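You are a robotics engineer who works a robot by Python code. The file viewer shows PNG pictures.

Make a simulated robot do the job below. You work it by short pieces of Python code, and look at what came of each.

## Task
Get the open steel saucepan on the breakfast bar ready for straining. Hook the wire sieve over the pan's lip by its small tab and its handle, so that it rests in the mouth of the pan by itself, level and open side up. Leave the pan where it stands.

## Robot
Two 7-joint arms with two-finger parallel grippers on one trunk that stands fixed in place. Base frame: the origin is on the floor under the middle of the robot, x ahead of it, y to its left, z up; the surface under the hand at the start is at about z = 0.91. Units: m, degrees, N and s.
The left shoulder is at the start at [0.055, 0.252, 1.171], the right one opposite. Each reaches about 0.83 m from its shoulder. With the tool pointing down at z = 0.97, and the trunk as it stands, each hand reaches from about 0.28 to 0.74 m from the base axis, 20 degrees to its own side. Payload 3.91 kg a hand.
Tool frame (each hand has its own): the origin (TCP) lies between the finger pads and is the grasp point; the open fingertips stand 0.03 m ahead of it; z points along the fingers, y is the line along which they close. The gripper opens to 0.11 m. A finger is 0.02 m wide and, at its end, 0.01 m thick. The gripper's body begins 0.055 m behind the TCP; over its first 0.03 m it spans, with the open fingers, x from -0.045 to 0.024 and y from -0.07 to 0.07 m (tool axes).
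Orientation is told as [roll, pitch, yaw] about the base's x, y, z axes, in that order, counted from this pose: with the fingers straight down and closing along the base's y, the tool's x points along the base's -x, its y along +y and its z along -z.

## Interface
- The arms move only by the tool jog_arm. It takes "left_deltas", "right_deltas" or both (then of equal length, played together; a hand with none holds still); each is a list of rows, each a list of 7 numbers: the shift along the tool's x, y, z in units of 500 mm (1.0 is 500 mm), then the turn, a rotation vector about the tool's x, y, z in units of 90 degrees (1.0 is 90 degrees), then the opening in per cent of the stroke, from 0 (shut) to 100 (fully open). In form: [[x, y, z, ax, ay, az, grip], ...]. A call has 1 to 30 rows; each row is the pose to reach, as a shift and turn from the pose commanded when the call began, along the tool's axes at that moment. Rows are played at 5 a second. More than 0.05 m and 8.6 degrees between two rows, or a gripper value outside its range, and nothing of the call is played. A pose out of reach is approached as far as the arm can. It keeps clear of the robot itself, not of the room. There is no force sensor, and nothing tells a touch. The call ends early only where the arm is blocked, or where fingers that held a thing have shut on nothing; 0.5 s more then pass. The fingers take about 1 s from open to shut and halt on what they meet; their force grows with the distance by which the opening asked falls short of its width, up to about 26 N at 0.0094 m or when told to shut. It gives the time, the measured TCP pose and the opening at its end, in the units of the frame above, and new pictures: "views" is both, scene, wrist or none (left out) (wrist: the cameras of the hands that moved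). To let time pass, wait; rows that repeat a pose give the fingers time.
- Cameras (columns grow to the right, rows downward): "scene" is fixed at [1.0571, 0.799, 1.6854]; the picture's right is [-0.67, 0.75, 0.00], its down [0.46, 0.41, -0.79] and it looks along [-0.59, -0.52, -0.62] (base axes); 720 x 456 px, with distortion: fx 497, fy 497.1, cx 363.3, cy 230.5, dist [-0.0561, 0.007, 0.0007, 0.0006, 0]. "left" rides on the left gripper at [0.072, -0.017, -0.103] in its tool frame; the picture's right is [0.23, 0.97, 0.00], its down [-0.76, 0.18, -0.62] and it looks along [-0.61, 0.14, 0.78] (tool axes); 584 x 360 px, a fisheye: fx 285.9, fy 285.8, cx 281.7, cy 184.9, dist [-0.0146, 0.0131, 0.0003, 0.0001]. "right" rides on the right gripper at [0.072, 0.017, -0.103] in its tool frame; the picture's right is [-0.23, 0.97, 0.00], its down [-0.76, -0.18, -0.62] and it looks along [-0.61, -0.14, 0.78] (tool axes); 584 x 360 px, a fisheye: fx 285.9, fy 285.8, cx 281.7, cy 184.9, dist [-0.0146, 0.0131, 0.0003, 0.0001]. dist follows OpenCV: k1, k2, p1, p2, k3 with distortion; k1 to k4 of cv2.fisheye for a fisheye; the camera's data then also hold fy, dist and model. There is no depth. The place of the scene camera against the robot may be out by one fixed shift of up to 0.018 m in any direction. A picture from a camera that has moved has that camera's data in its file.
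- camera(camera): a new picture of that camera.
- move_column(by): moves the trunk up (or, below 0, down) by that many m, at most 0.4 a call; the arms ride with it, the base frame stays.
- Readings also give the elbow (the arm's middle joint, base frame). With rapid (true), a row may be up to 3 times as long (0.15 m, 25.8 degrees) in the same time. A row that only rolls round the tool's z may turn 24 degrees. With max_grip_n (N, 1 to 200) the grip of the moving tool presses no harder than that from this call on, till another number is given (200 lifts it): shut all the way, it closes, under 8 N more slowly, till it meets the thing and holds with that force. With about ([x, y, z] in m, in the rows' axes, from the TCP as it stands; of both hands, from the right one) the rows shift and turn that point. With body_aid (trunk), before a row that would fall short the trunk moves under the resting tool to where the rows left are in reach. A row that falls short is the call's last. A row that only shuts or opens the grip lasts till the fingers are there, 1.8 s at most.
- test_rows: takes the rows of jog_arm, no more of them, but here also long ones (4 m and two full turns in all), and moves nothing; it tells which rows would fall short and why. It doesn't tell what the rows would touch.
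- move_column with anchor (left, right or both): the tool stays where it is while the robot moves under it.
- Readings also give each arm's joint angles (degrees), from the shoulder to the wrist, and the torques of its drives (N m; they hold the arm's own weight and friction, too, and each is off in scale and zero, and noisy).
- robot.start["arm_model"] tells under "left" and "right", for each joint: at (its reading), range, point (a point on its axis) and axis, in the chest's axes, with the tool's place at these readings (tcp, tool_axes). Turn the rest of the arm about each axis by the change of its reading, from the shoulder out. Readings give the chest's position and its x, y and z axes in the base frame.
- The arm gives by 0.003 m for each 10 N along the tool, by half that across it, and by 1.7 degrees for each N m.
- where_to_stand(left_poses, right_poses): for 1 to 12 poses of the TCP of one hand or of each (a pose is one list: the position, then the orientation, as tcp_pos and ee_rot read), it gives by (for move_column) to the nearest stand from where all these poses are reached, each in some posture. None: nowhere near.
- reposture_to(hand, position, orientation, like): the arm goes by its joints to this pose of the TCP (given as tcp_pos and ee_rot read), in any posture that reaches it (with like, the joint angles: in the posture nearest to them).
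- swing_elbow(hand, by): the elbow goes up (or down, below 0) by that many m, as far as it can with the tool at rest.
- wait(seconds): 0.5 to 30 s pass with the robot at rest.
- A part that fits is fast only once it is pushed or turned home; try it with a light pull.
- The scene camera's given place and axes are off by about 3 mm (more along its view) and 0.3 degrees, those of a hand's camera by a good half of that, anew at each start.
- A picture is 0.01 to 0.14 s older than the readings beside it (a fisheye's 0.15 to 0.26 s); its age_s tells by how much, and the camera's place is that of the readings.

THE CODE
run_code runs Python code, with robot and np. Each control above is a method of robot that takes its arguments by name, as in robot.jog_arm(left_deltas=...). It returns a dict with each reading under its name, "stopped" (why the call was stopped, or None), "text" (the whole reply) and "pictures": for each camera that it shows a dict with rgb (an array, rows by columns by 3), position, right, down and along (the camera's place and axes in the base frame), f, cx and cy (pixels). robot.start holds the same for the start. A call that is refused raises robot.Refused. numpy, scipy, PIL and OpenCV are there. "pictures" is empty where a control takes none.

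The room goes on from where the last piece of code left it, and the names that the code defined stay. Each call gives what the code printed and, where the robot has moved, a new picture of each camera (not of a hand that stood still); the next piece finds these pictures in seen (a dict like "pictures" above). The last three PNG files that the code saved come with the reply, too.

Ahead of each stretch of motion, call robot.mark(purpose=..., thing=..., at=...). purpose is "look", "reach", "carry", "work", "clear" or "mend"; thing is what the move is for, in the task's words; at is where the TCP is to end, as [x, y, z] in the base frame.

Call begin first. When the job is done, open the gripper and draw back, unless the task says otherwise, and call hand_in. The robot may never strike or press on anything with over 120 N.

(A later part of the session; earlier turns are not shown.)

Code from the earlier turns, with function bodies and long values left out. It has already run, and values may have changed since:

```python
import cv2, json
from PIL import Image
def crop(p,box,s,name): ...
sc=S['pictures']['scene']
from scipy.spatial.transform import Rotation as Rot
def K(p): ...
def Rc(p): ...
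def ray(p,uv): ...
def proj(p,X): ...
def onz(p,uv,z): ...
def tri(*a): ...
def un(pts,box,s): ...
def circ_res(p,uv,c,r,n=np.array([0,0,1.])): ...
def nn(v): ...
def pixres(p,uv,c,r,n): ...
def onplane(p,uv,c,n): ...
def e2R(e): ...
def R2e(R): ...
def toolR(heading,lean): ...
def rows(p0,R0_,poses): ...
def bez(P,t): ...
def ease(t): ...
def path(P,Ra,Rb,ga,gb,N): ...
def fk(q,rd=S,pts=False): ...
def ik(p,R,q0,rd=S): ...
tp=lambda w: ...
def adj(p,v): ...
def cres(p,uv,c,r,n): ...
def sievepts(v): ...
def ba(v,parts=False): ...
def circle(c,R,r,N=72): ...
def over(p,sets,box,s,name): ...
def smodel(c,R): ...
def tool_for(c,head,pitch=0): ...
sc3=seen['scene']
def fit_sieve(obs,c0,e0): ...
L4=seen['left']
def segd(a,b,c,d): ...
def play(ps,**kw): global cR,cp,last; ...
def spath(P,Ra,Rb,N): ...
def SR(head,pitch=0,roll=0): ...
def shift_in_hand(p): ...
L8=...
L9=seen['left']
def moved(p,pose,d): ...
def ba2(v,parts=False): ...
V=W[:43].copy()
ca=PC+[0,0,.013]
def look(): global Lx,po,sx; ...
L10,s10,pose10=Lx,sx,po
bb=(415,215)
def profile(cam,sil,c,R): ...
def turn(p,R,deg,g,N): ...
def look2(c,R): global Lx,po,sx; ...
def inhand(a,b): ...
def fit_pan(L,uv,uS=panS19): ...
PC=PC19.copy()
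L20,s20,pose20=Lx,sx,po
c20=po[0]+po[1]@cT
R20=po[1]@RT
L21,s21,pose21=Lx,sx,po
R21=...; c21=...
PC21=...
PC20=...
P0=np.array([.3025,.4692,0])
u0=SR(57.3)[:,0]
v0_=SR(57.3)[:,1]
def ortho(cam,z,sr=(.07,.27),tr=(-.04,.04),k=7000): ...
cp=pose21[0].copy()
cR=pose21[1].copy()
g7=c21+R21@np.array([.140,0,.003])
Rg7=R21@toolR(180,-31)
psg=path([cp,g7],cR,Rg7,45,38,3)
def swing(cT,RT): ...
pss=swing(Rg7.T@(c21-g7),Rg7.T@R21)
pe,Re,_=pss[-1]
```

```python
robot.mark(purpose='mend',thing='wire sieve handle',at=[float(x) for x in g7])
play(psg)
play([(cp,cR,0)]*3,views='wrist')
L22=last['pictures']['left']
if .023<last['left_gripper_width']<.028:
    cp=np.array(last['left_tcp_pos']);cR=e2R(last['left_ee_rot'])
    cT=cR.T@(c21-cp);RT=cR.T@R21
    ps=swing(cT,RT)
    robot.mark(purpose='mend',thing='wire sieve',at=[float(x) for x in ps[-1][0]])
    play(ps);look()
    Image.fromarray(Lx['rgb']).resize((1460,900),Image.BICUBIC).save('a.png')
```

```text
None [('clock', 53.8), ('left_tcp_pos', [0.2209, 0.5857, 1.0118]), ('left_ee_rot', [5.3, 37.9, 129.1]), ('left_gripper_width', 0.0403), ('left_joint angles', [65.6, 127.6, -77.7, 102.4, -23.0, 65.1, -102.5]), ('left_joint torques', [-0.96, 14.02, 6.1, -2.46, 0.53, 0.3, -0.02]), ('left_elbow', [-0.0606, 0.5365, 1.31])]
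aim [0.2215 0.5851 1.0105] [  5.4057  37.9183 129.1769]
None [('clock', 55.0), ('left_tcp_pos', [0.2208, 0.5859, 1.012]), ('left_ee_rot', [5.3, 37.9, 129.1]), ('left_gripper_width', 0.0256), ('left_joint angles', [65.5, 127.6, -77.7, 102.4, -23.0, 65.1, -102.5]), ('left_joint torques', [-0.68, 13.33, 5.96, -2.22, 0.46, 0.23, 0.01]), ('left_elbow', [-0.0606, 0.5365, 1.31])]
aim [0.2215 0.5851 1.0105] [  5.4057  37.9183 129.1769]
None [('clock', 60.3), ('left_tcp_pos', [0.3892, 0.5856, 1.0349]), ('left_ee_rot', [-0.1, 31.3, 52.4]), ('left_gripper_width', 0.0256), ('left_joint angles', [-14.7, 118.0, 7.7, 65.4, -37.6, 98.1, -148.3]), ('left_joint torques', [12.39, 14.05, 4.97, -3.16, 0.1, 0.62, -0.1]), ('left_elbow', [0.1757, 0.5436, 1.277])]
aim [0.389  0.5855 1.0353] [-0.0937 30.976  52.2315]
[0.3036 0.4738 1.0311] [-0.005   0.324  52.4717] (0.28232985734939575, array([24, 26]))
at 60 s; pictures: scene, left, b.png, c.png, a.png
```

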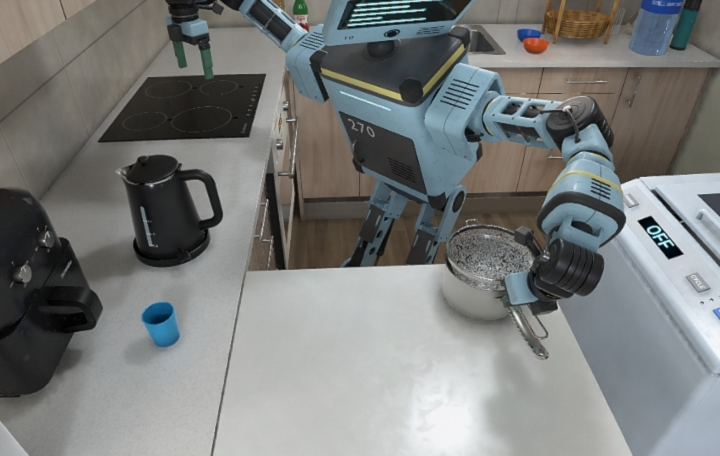

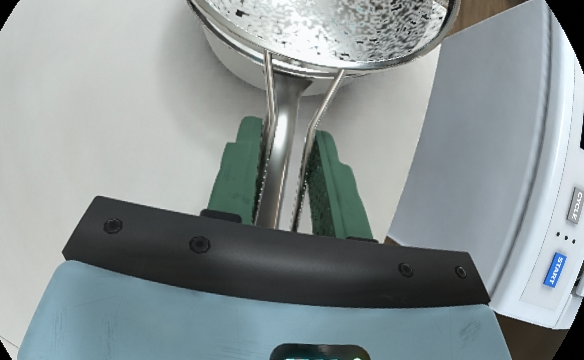

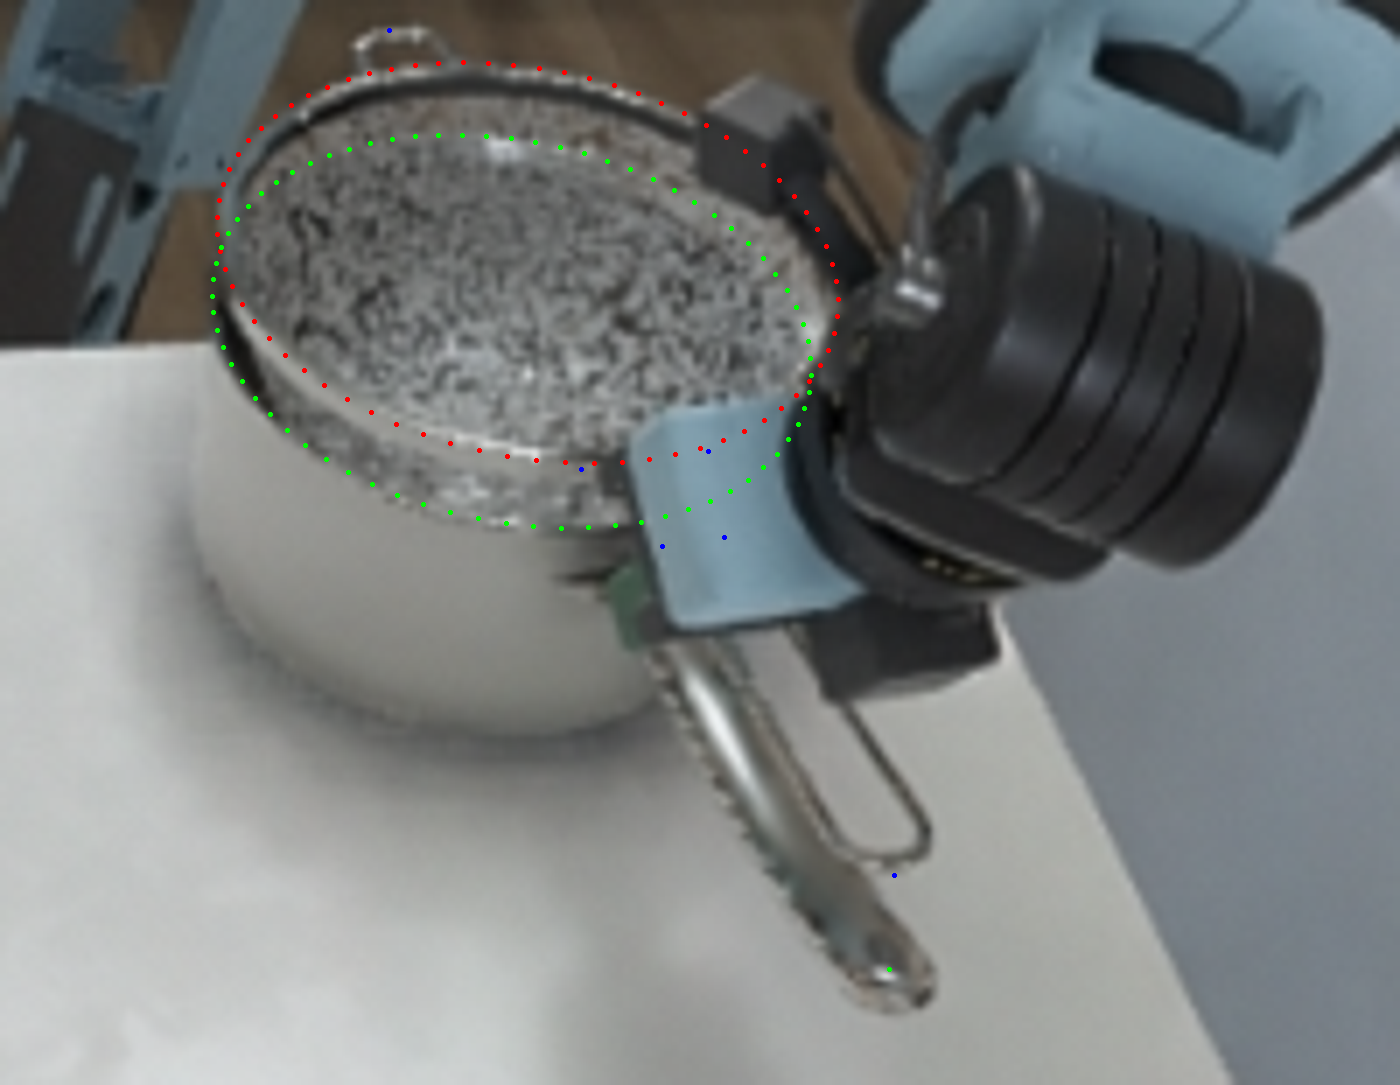

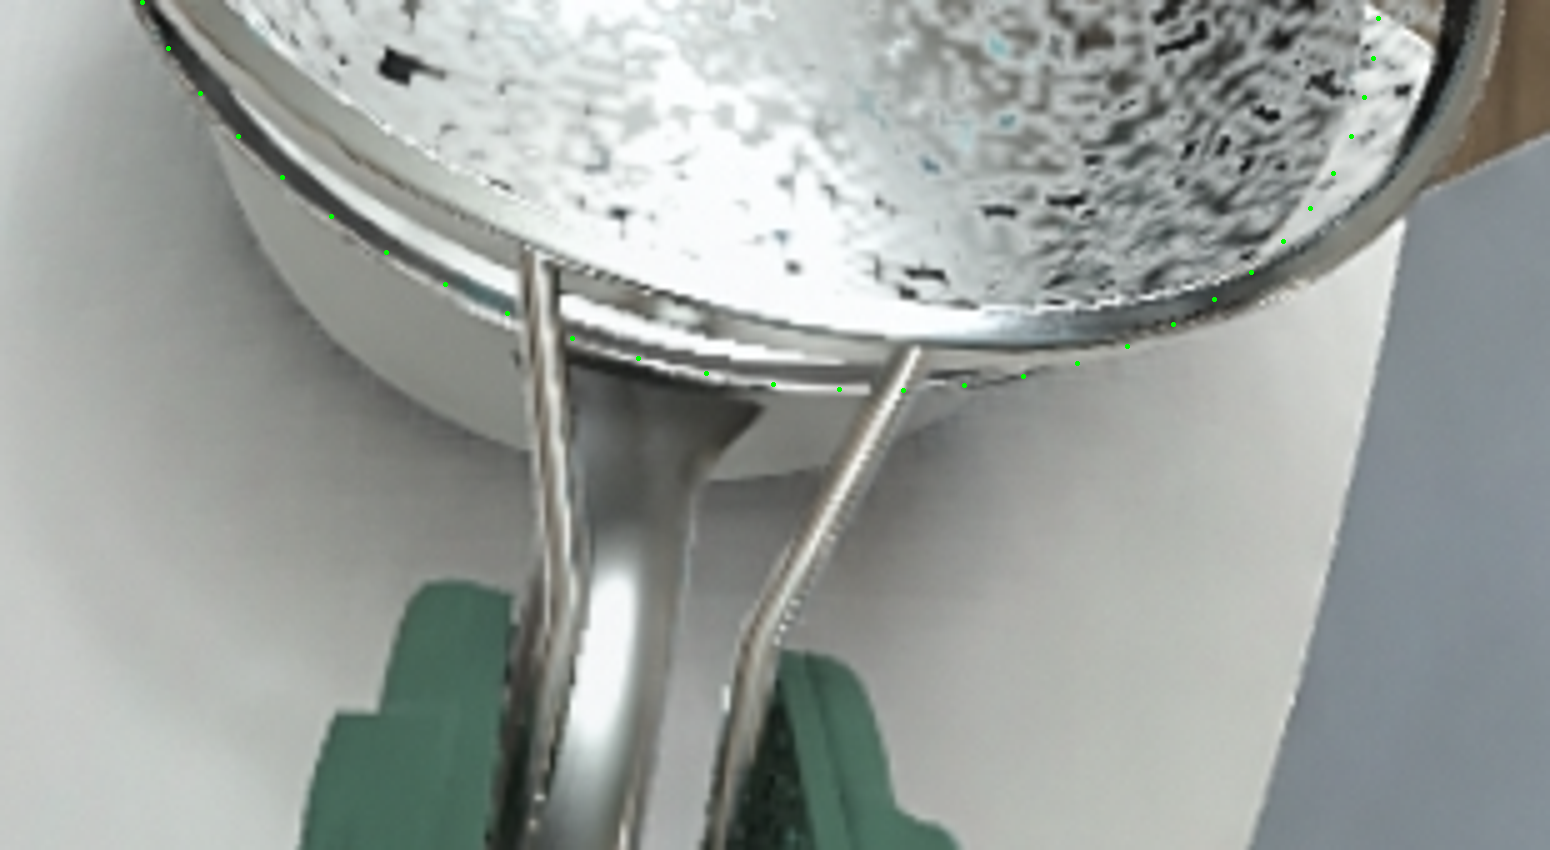

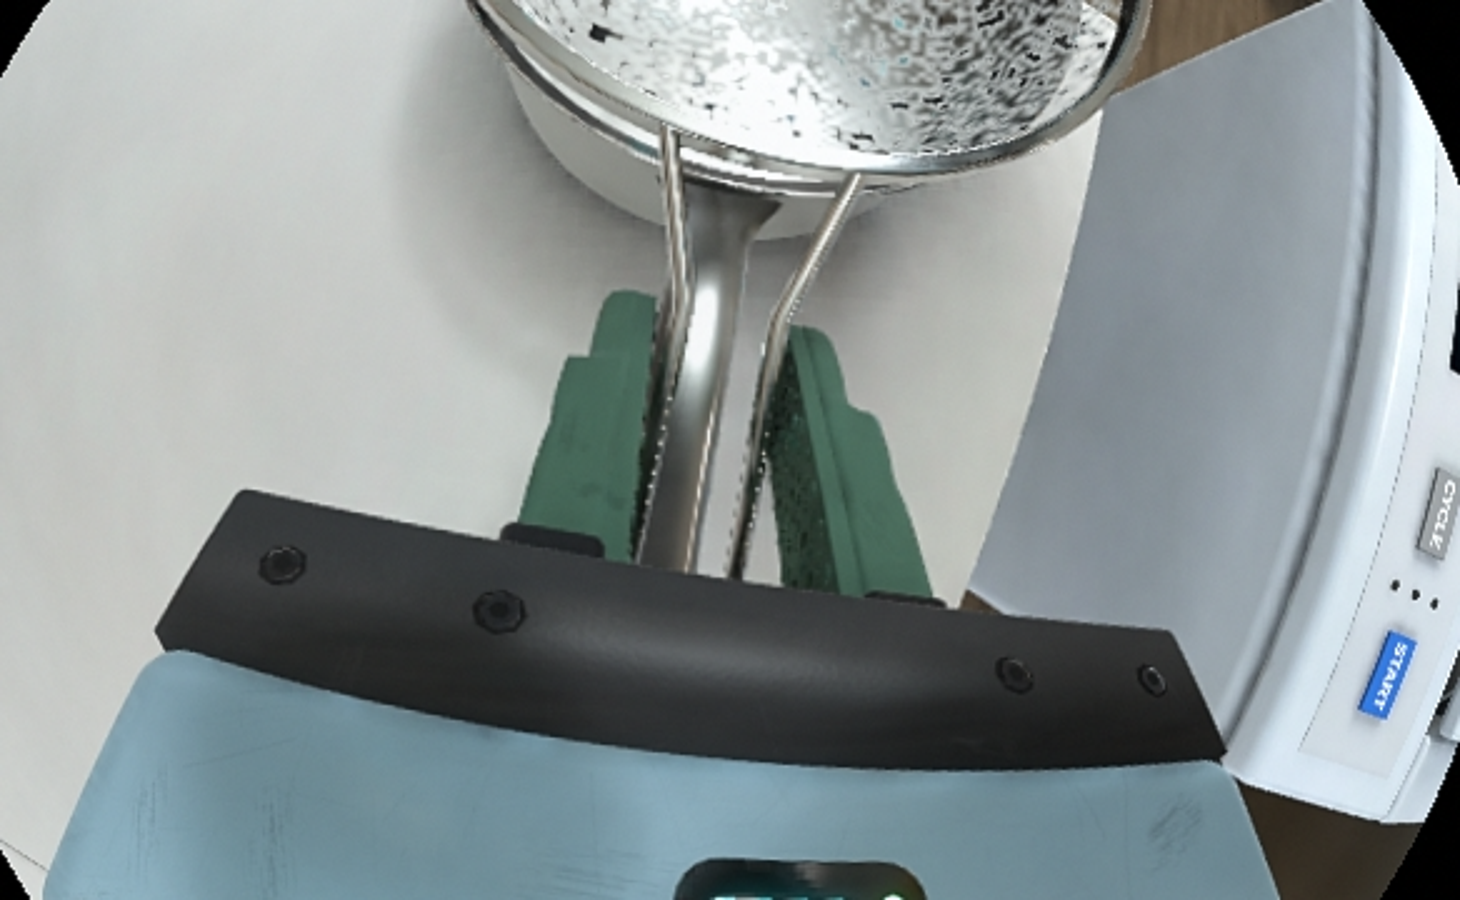

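```python
L23,s23,pose23=Lx,sx,po
c23,R23=fit_sieve([(adj(s23,V[:6]),'rim',un([(215,225),(240,152),(305,94),(380,68),(460,61),(560,73),(660,105),(836,290),(610,458),(540,456),(450,438),(360,402),(290,355),(235,290)],bb,7),1),
 (adj(s23,V[:6]),[4,5],un([(893,864),(390,33)],bb,7),.7),
 (adj(L23,V[6:12]),'rim',un([(165,3),(250,88),(360,170),(500,242),(650,297),(800,333),(1000,350),(1150,340),(1300,293),(1430,185),(1506,20)],(160,0),5),1.5),
 (adj(L23,V[6:12]),[0,1,2,3],un([(915,350),(539,257),(759,640),(572,607)],(160,0),5),1.5)],ca,[0,0,52])
PC23=fit_pan(L23,un([(135,5),(200,97),(283,182),(386,255),(500,312),(640,361),(770,387),(850,393),(960,388),(1040,374),(1270,245),(1330,160)],(160,0),5))
print('offset',SR(52.4).T@(c23-PC23))
print('pan handle edges',(onz(adj(L23,V[6:12]),un([(765,404),(688,560),(668,700),(645,830),(527,580)],(160,0),5),.996)-PC23)@SR(52.4))
print('ends',(onz(adj(s23,V[:6]),un([(885,962)],bb,7),1.004)-PC23)@SR(52.4),(onz(adj(s23,V[:6]),un([(893,864)],bb,7),(c23+.236*R23[:,0])[2])-PC23)@SR(52.4))
```

```text
sieve [0.3026 0.4741 1.031 ] [-0.0454 -0.136  52.5025] [ 0.7  0.3  0.7  0.7  0.4 -0.1 -0.4 -0.6 -0.3 -0.2 -0.2 -0.1  0.1  0.4
  1.4  0.8  0.3 -0.3  0.   0.3  0.7  0.6  0.5  0.4  0.1  0.5  0.6 -0.1
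  0.2 -0.1  0.2 -0.9  0.3 -0.3  0.9 -0.4  0. ]
pan [0.3042 0.4731 1.0039] [ 0.1 -0.4 -0.2 -0.2 -0.2  0.1  0.4  0.4  0.4  0.3 -0.5 -0.7 -0.4  0.3
  0.3  0.5  0.5  0.5  0.1 -0.3 -0.2  1.1  0.7  0.6  0.9]
offset [-0.0002  0.0019  0.0271]
pan handle edges [[ 0.0874  0.0133 -0.0079]
 [ 0.1078  0.008  -0.0079]
 [ 0.1242  0.0088 -0.0079]
 [ 0.1394  0.0092 -0.0079]
 [ 0.1139 -0.0097 -0.0079]]
ends [[0.2428 0.0018 0.0001]] [[0.2347 0.001  0.0277]]
at 60 s; pictures: none, as the robot has not moved
```

```python
cp=pose23[0].copy();cR=pose23[1].copy()
cT=cR.T@(c23-cp);RT=cR.T@R23
ps=path([cp,cp+SR(52.4)@np.array([0,-.0012,-.009])],cR,cR,0,0,4)
robot.mark(purpose='carry',thing='wire sieve',at=[float(x) for x in ps[-1][0]])
play(ps)
p_=np.array(last['left_tcp_pos']);R_=e2R(last['left_ee_rot']);c24=p_+R_@cT;R24=R_@RT;print(c24,Rot.from_matrix(R24).as_euler('xyz',degrees=True))
if last['stopped'] is None:
    robot.mark(purpose='clear',thing='wire sieve',at=[float(x) for x in cp])
    play([(cp,cR,50)])
look2(c24,R24)
```

```text
None [('clock', 61.5), ('left_tcp_pos', [0.3902, 0.5844, 1.0258]), ('left_ee_rot', [-0.2, 31.7, 52.5]), ('left_gripper_width', 0.0256), ('left_joint angles', [-16.3, 117.9, 8.2, 65.3, -37.2, 97.2, -148.5]), ('left_joint torques', [12.02, 13.23, 4.52, -2.53, 0.06, 0.39, -0.14]), ('left_elbow', [0.1797, 0.5451, 1.2737])]
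aim [0.3902 0.5849 1.0259] [-0.1 31.3 52.4]
[0.3039 0.4726 1.0229] [-0.1298  0.2642 52.6547]
None [('clock', 62.3), ('left_tcp_pos', [0.3896, 0.5854, 1.0249]), ('left_ee_rot', [-0.3, 31.1, 51.9]), ('left_gripper_width', 0.0544), ('left_joint angles', [-15.8, 117.7, 8.0, 65.9, -37.9, 96.8, -148.7]), ('left_joint torques', [12.51, 13.62, 4.93, -2.96, 0.22, 0.39, 0.01]), ('left_elbow', [0.1758, 0.5457, 1.2749])]
aim [0.3902 0.5849 1.0259] [-0.1 31.3 52.4]
at 62 s; pictures: scene, left, a.png, b.png, c.png
```

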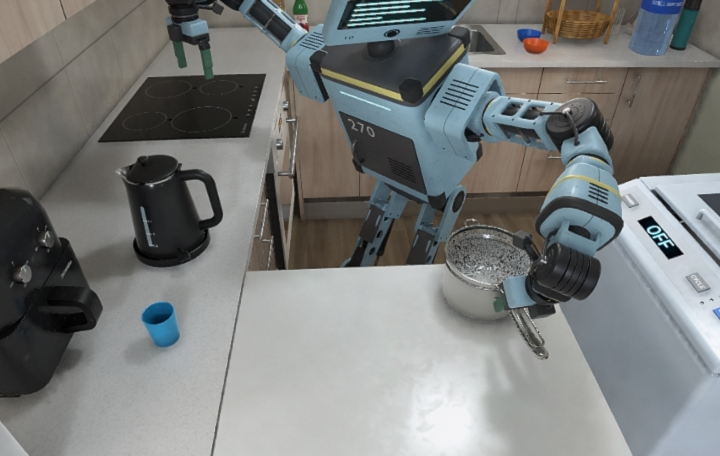

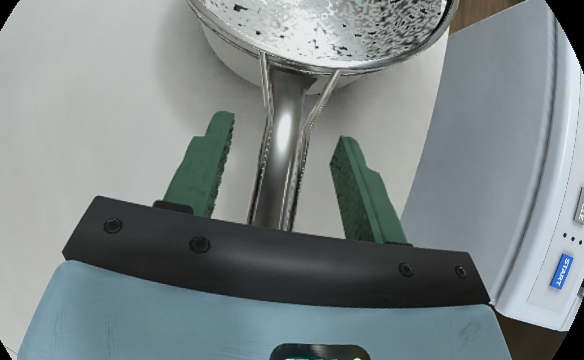

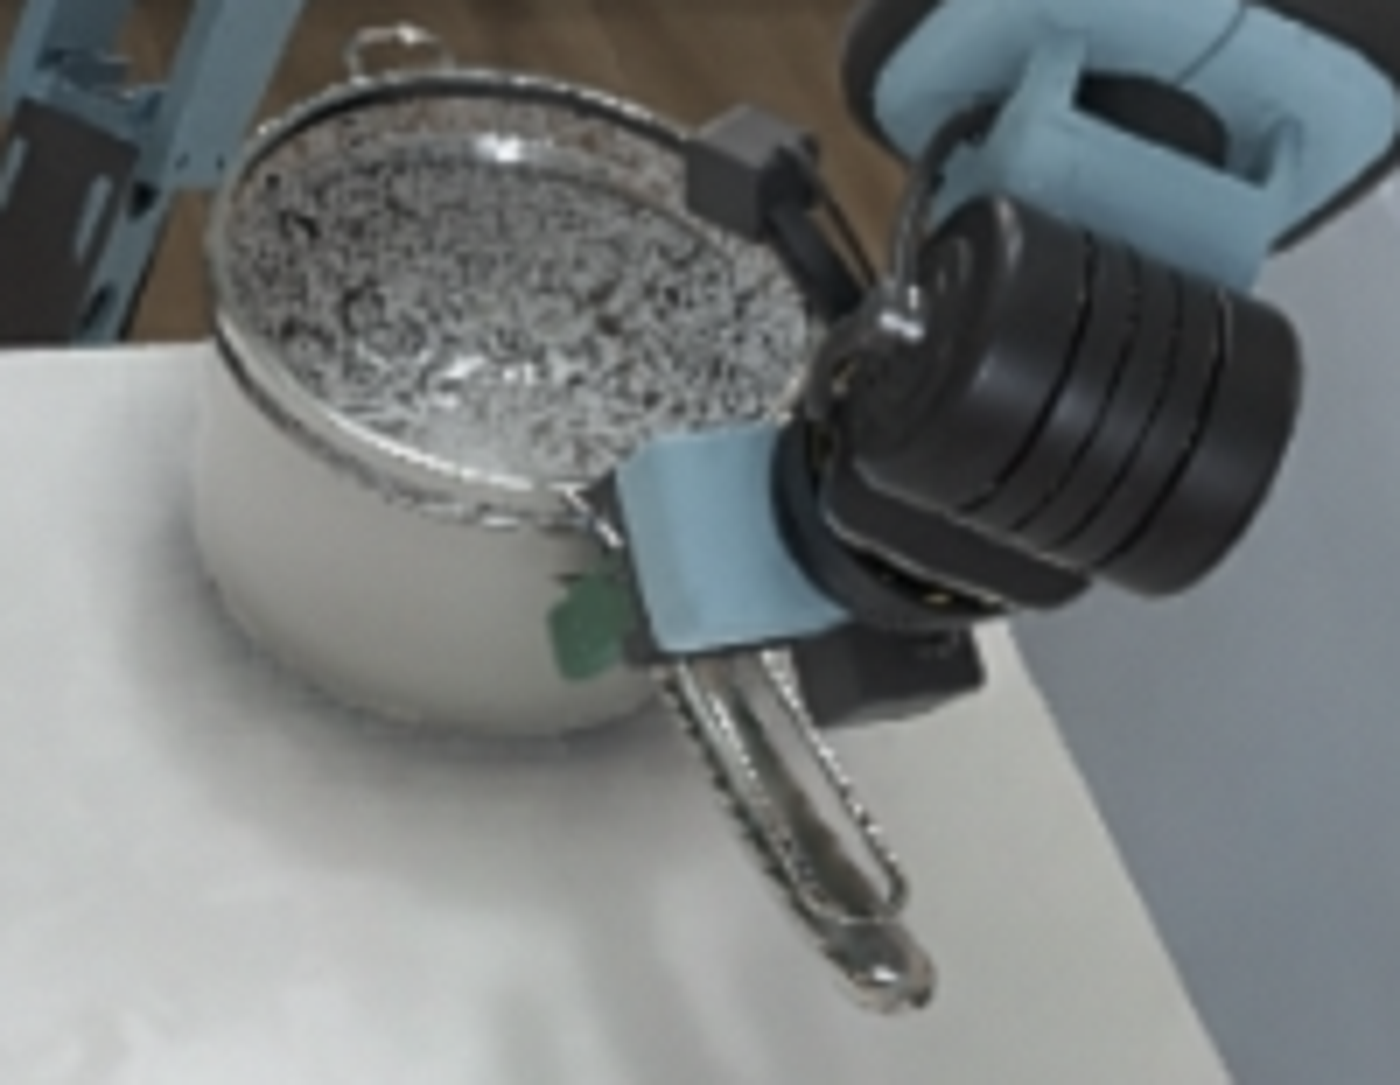

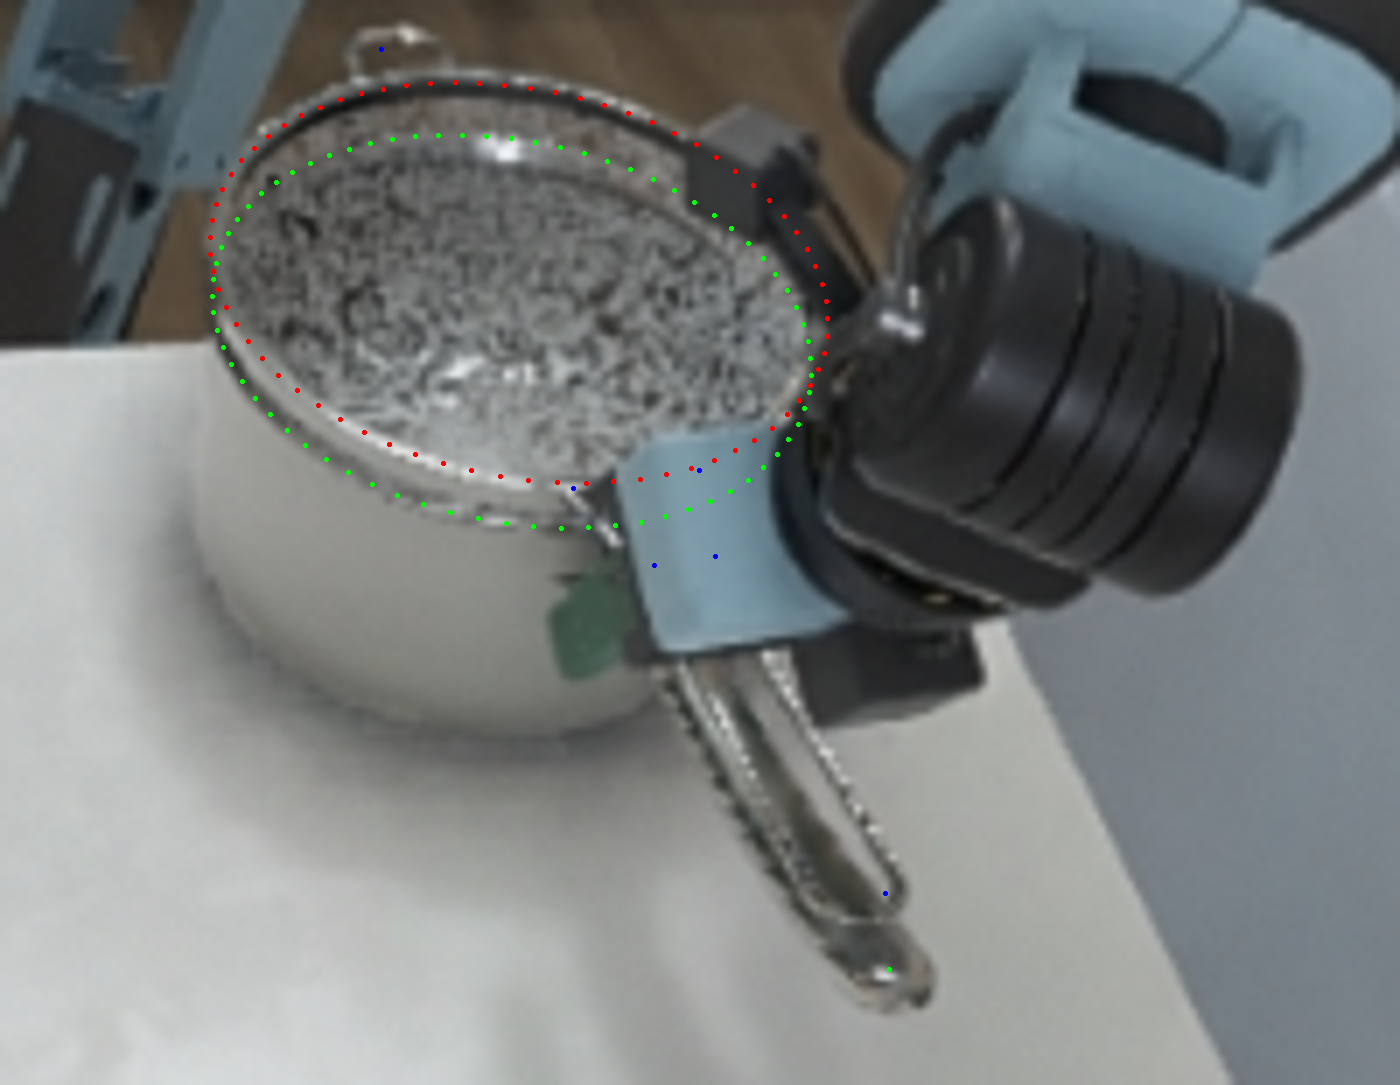

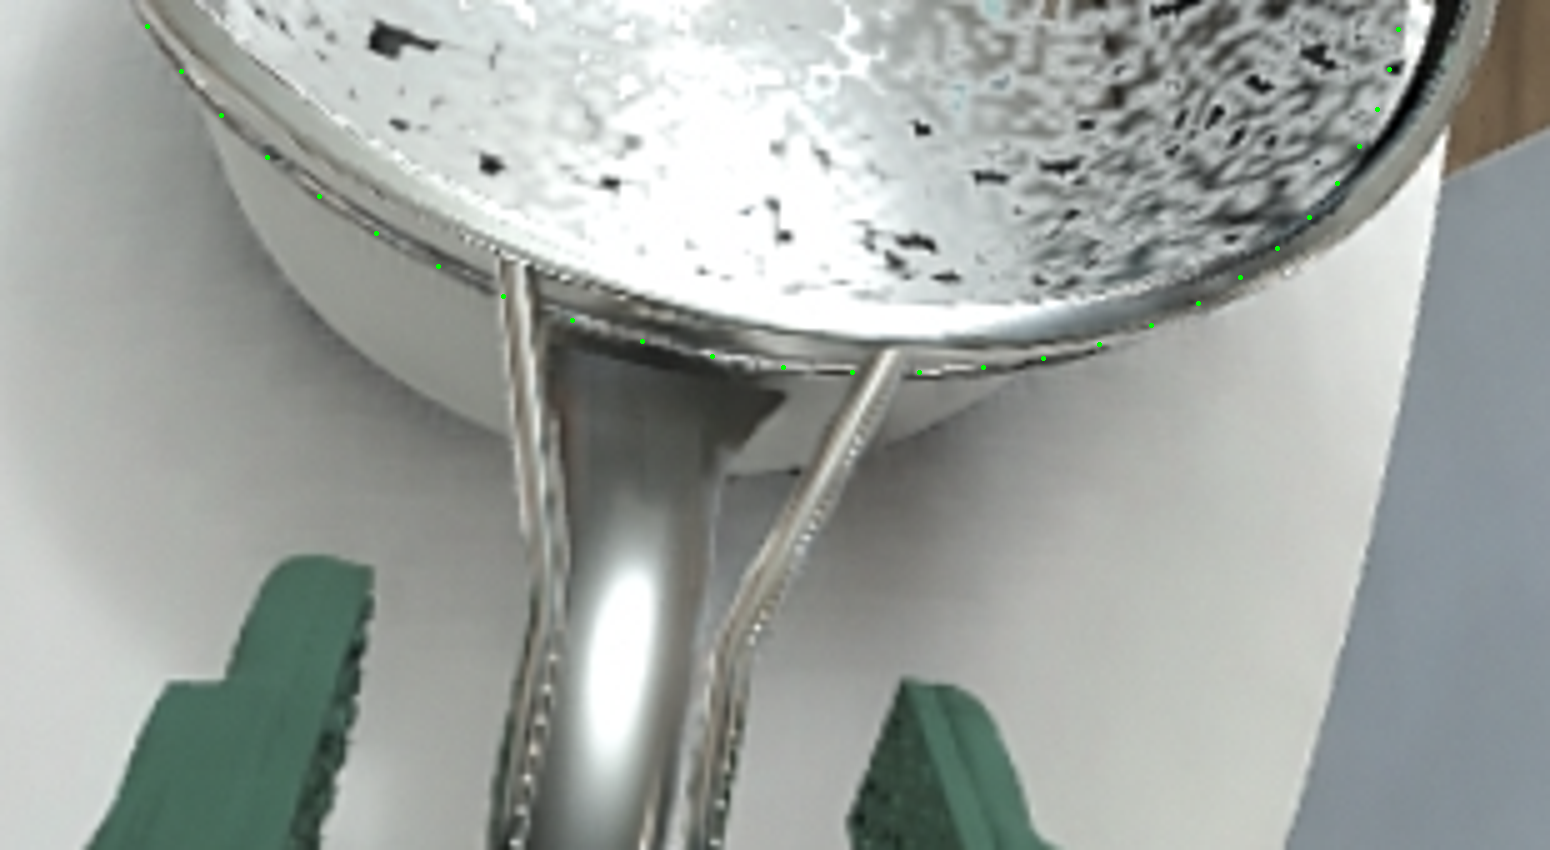

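```python
L25,s25,pose25=Lx,sx,po
c25,R25=fit_sieve([(adj(s25,V[:6]),'rim',un([(210,240),(238,157),(305,100),(380,75),(460,68),(560,82),(660,117),(826,315),(590,490),(530,487),(450,468),(360,431),(290,384),(230,312)],bb,7),1),
 (adj(s25,V[:6]),[1,4,5],un([(568,492),(868,921),(385,36)],bb,7),.7),
 (adj(L25,V[6:12]),'rim',un([(152,3),(240,92),(360,180),(490,250),(650,307),(800,338),(980,349),(1150,329),(1300,269),(1420,168),(1497,20)],(160,0),5),1.5),
 (adj(L25,V[6:12]),[0,1,2,3],un([(888,353),(511,262),(733,637),(549,605)],(160,0),5),1.5)],ca,[0,2,52])
tilt=np.degrees(np.arccos(R25[2,2]));print('tilt',tilt,'offset',c25-PC)
if tilt<4.5:
    cp=pose25[0].copy();cR=pose25[1].copy()
    pe=np.array([.375,.61,1.19])
    ps=path([cp,cp-cR[:,2]*.03+[0,0,.08],pe],cR,toolR(65+180,-25),50,100,12)
    t=robot.test_rows(left_deltas=rows(cp,cR,ps))['text'];print(t)
    if 'every row' in t:
        robot.mark(purpose='clear',thing='wire sieve',at=[float(x) for x in pe])
        play(ps);look2(c25,R25)
```

```text
sieve [0.3024 0.4732 1.0237] [ 0.0838  2.955  52.1107] [ 0.8  0.5  0.6  0.3  0.1 -0.4 -0.6 -0.8  0.   0.  -0.3 -0.1  0.2  0.6
  1.   0.7  0.7 -0.4  1.3 -0.6 -0.6 -0.5 -0.2  0.3  0.4  0.3  0.2  0.4
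  0.2  0.3  0.8 -0.4 -0.4  0.4  0.3 -0.6  0.1 -0.1 -0.5]
tilt 2.95621359381744 offset [-0.001  -0.0002  0.02  ]
every row is in reach
None [('clock', 65.2), ('left_tcp_pos', [0.3753, 0.6086, 1.1903]), ('left_ee_rot', [-0.1, 25.1, 64.7]), ('left_gripper_width', 0.1091), ('left_joint angles', [4.1, 123.2, 2.8, 57.7, -36.9, 110.6, -136.9]), ('left_joint torques', [10.11, 17.45, 4.93, -3.47, 0.26, 0.39, -0.04]), ('left_elbow', [0.1429, 0.5297, 1.3356])]
aim [0.375 0.61  1.19 ] [ 0. 25. 65.]
at 65 s; pictures: scene, left, a.png, b.png, c.png
```

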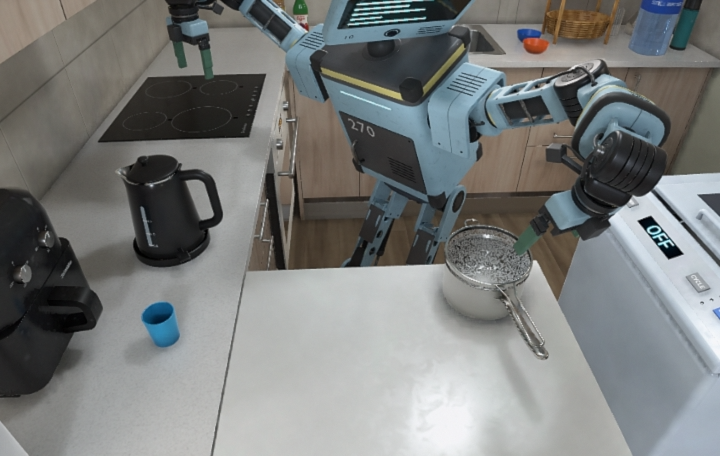

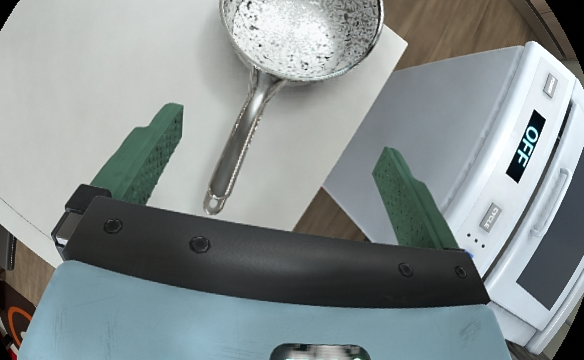

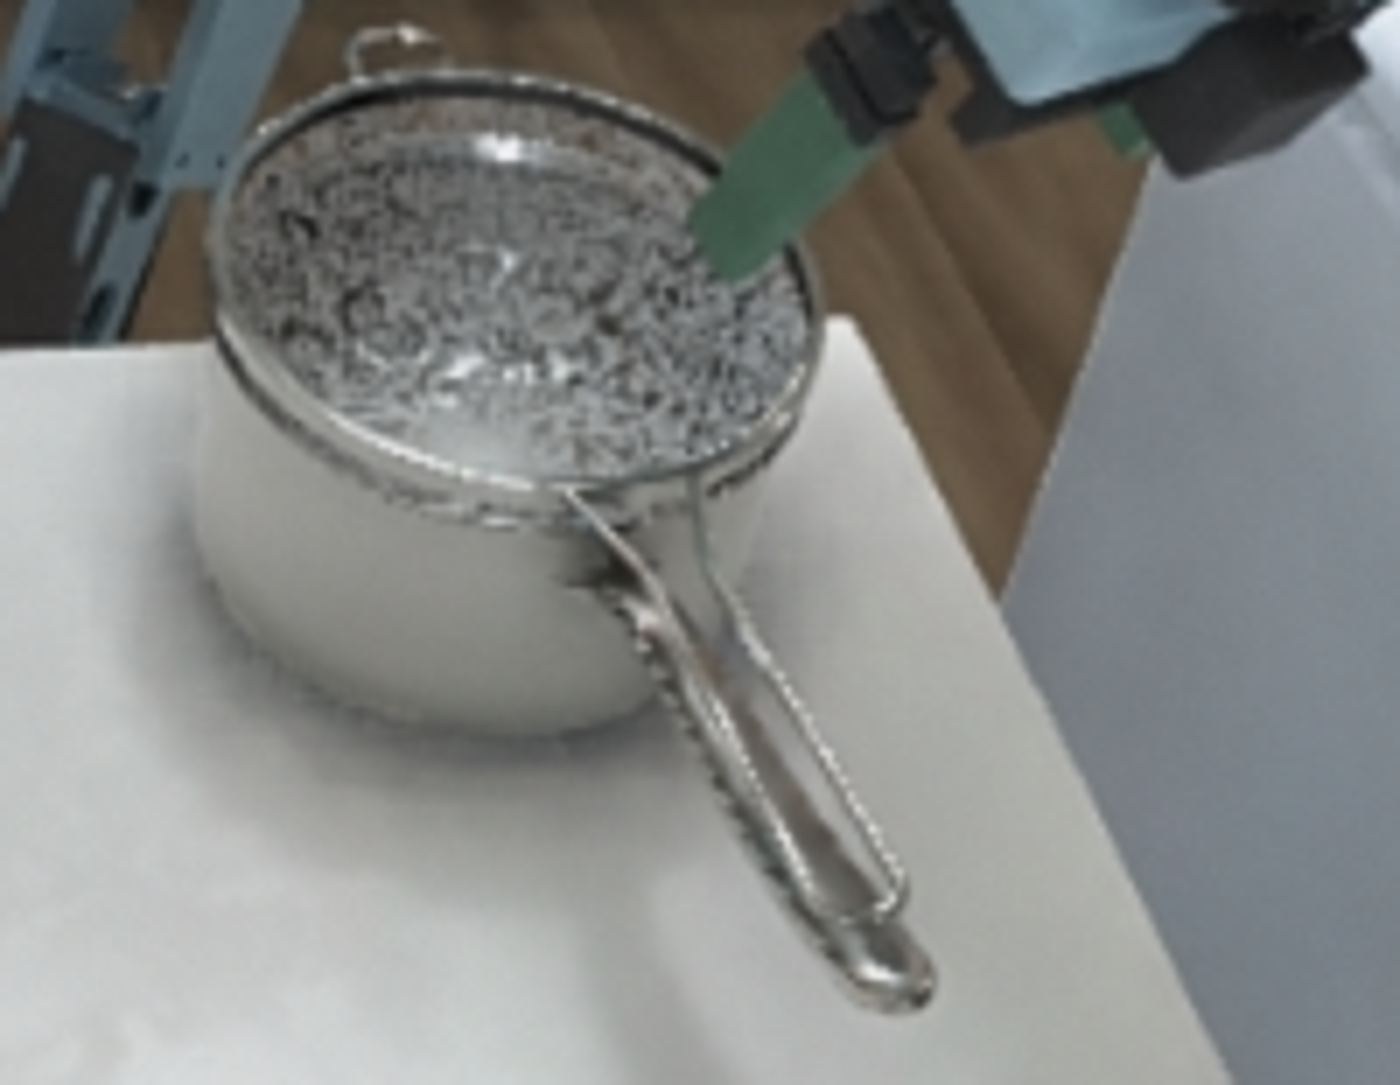

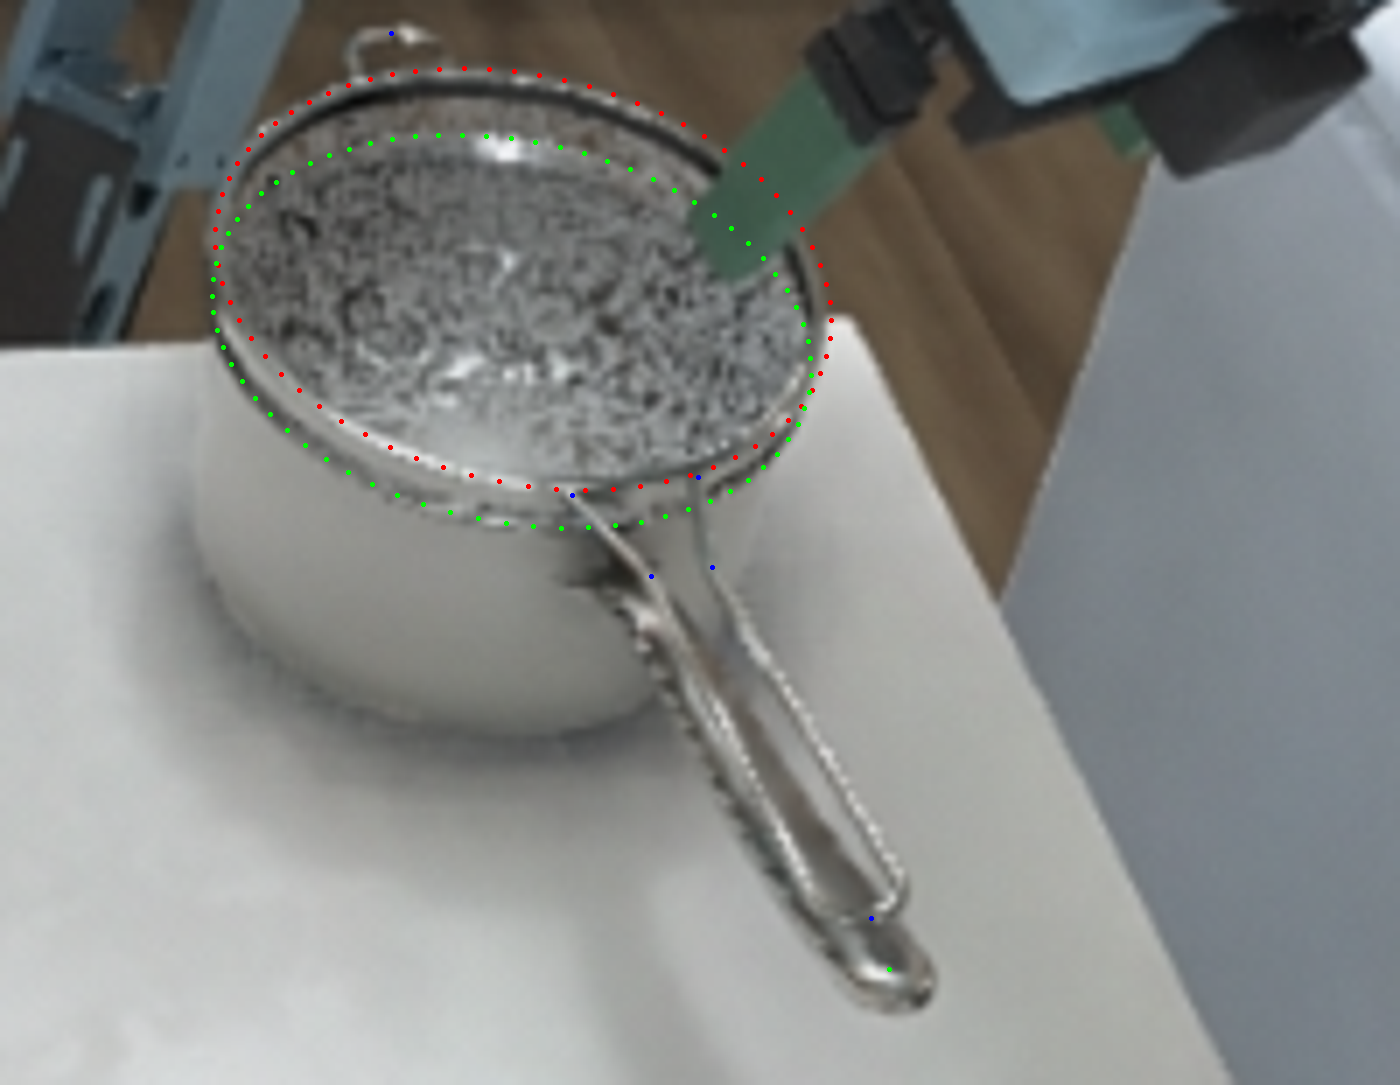

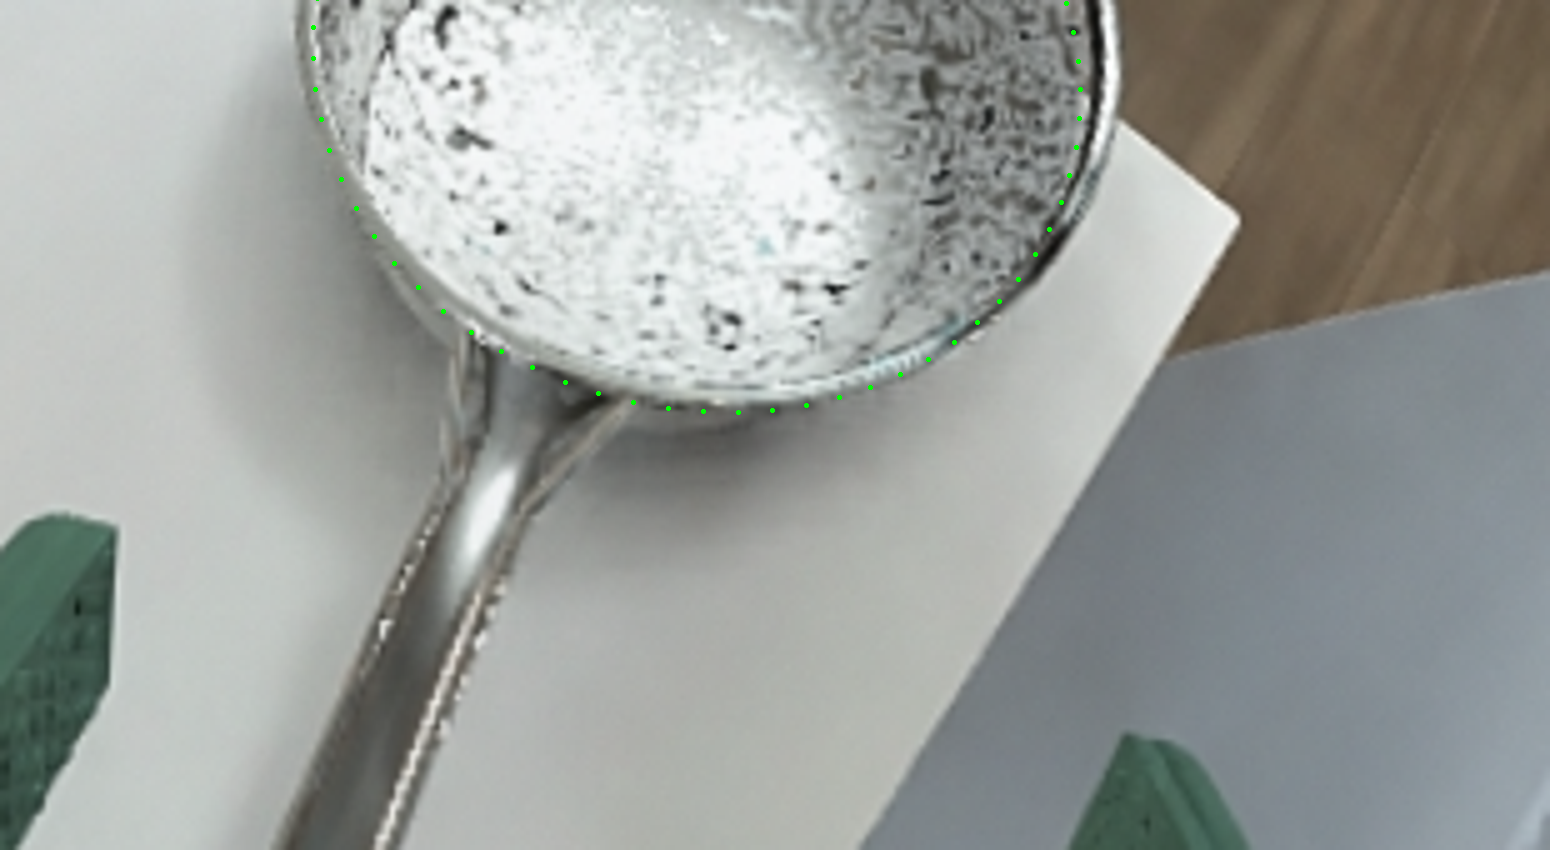

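Request:
hand_in()

```text
Handed in.
```

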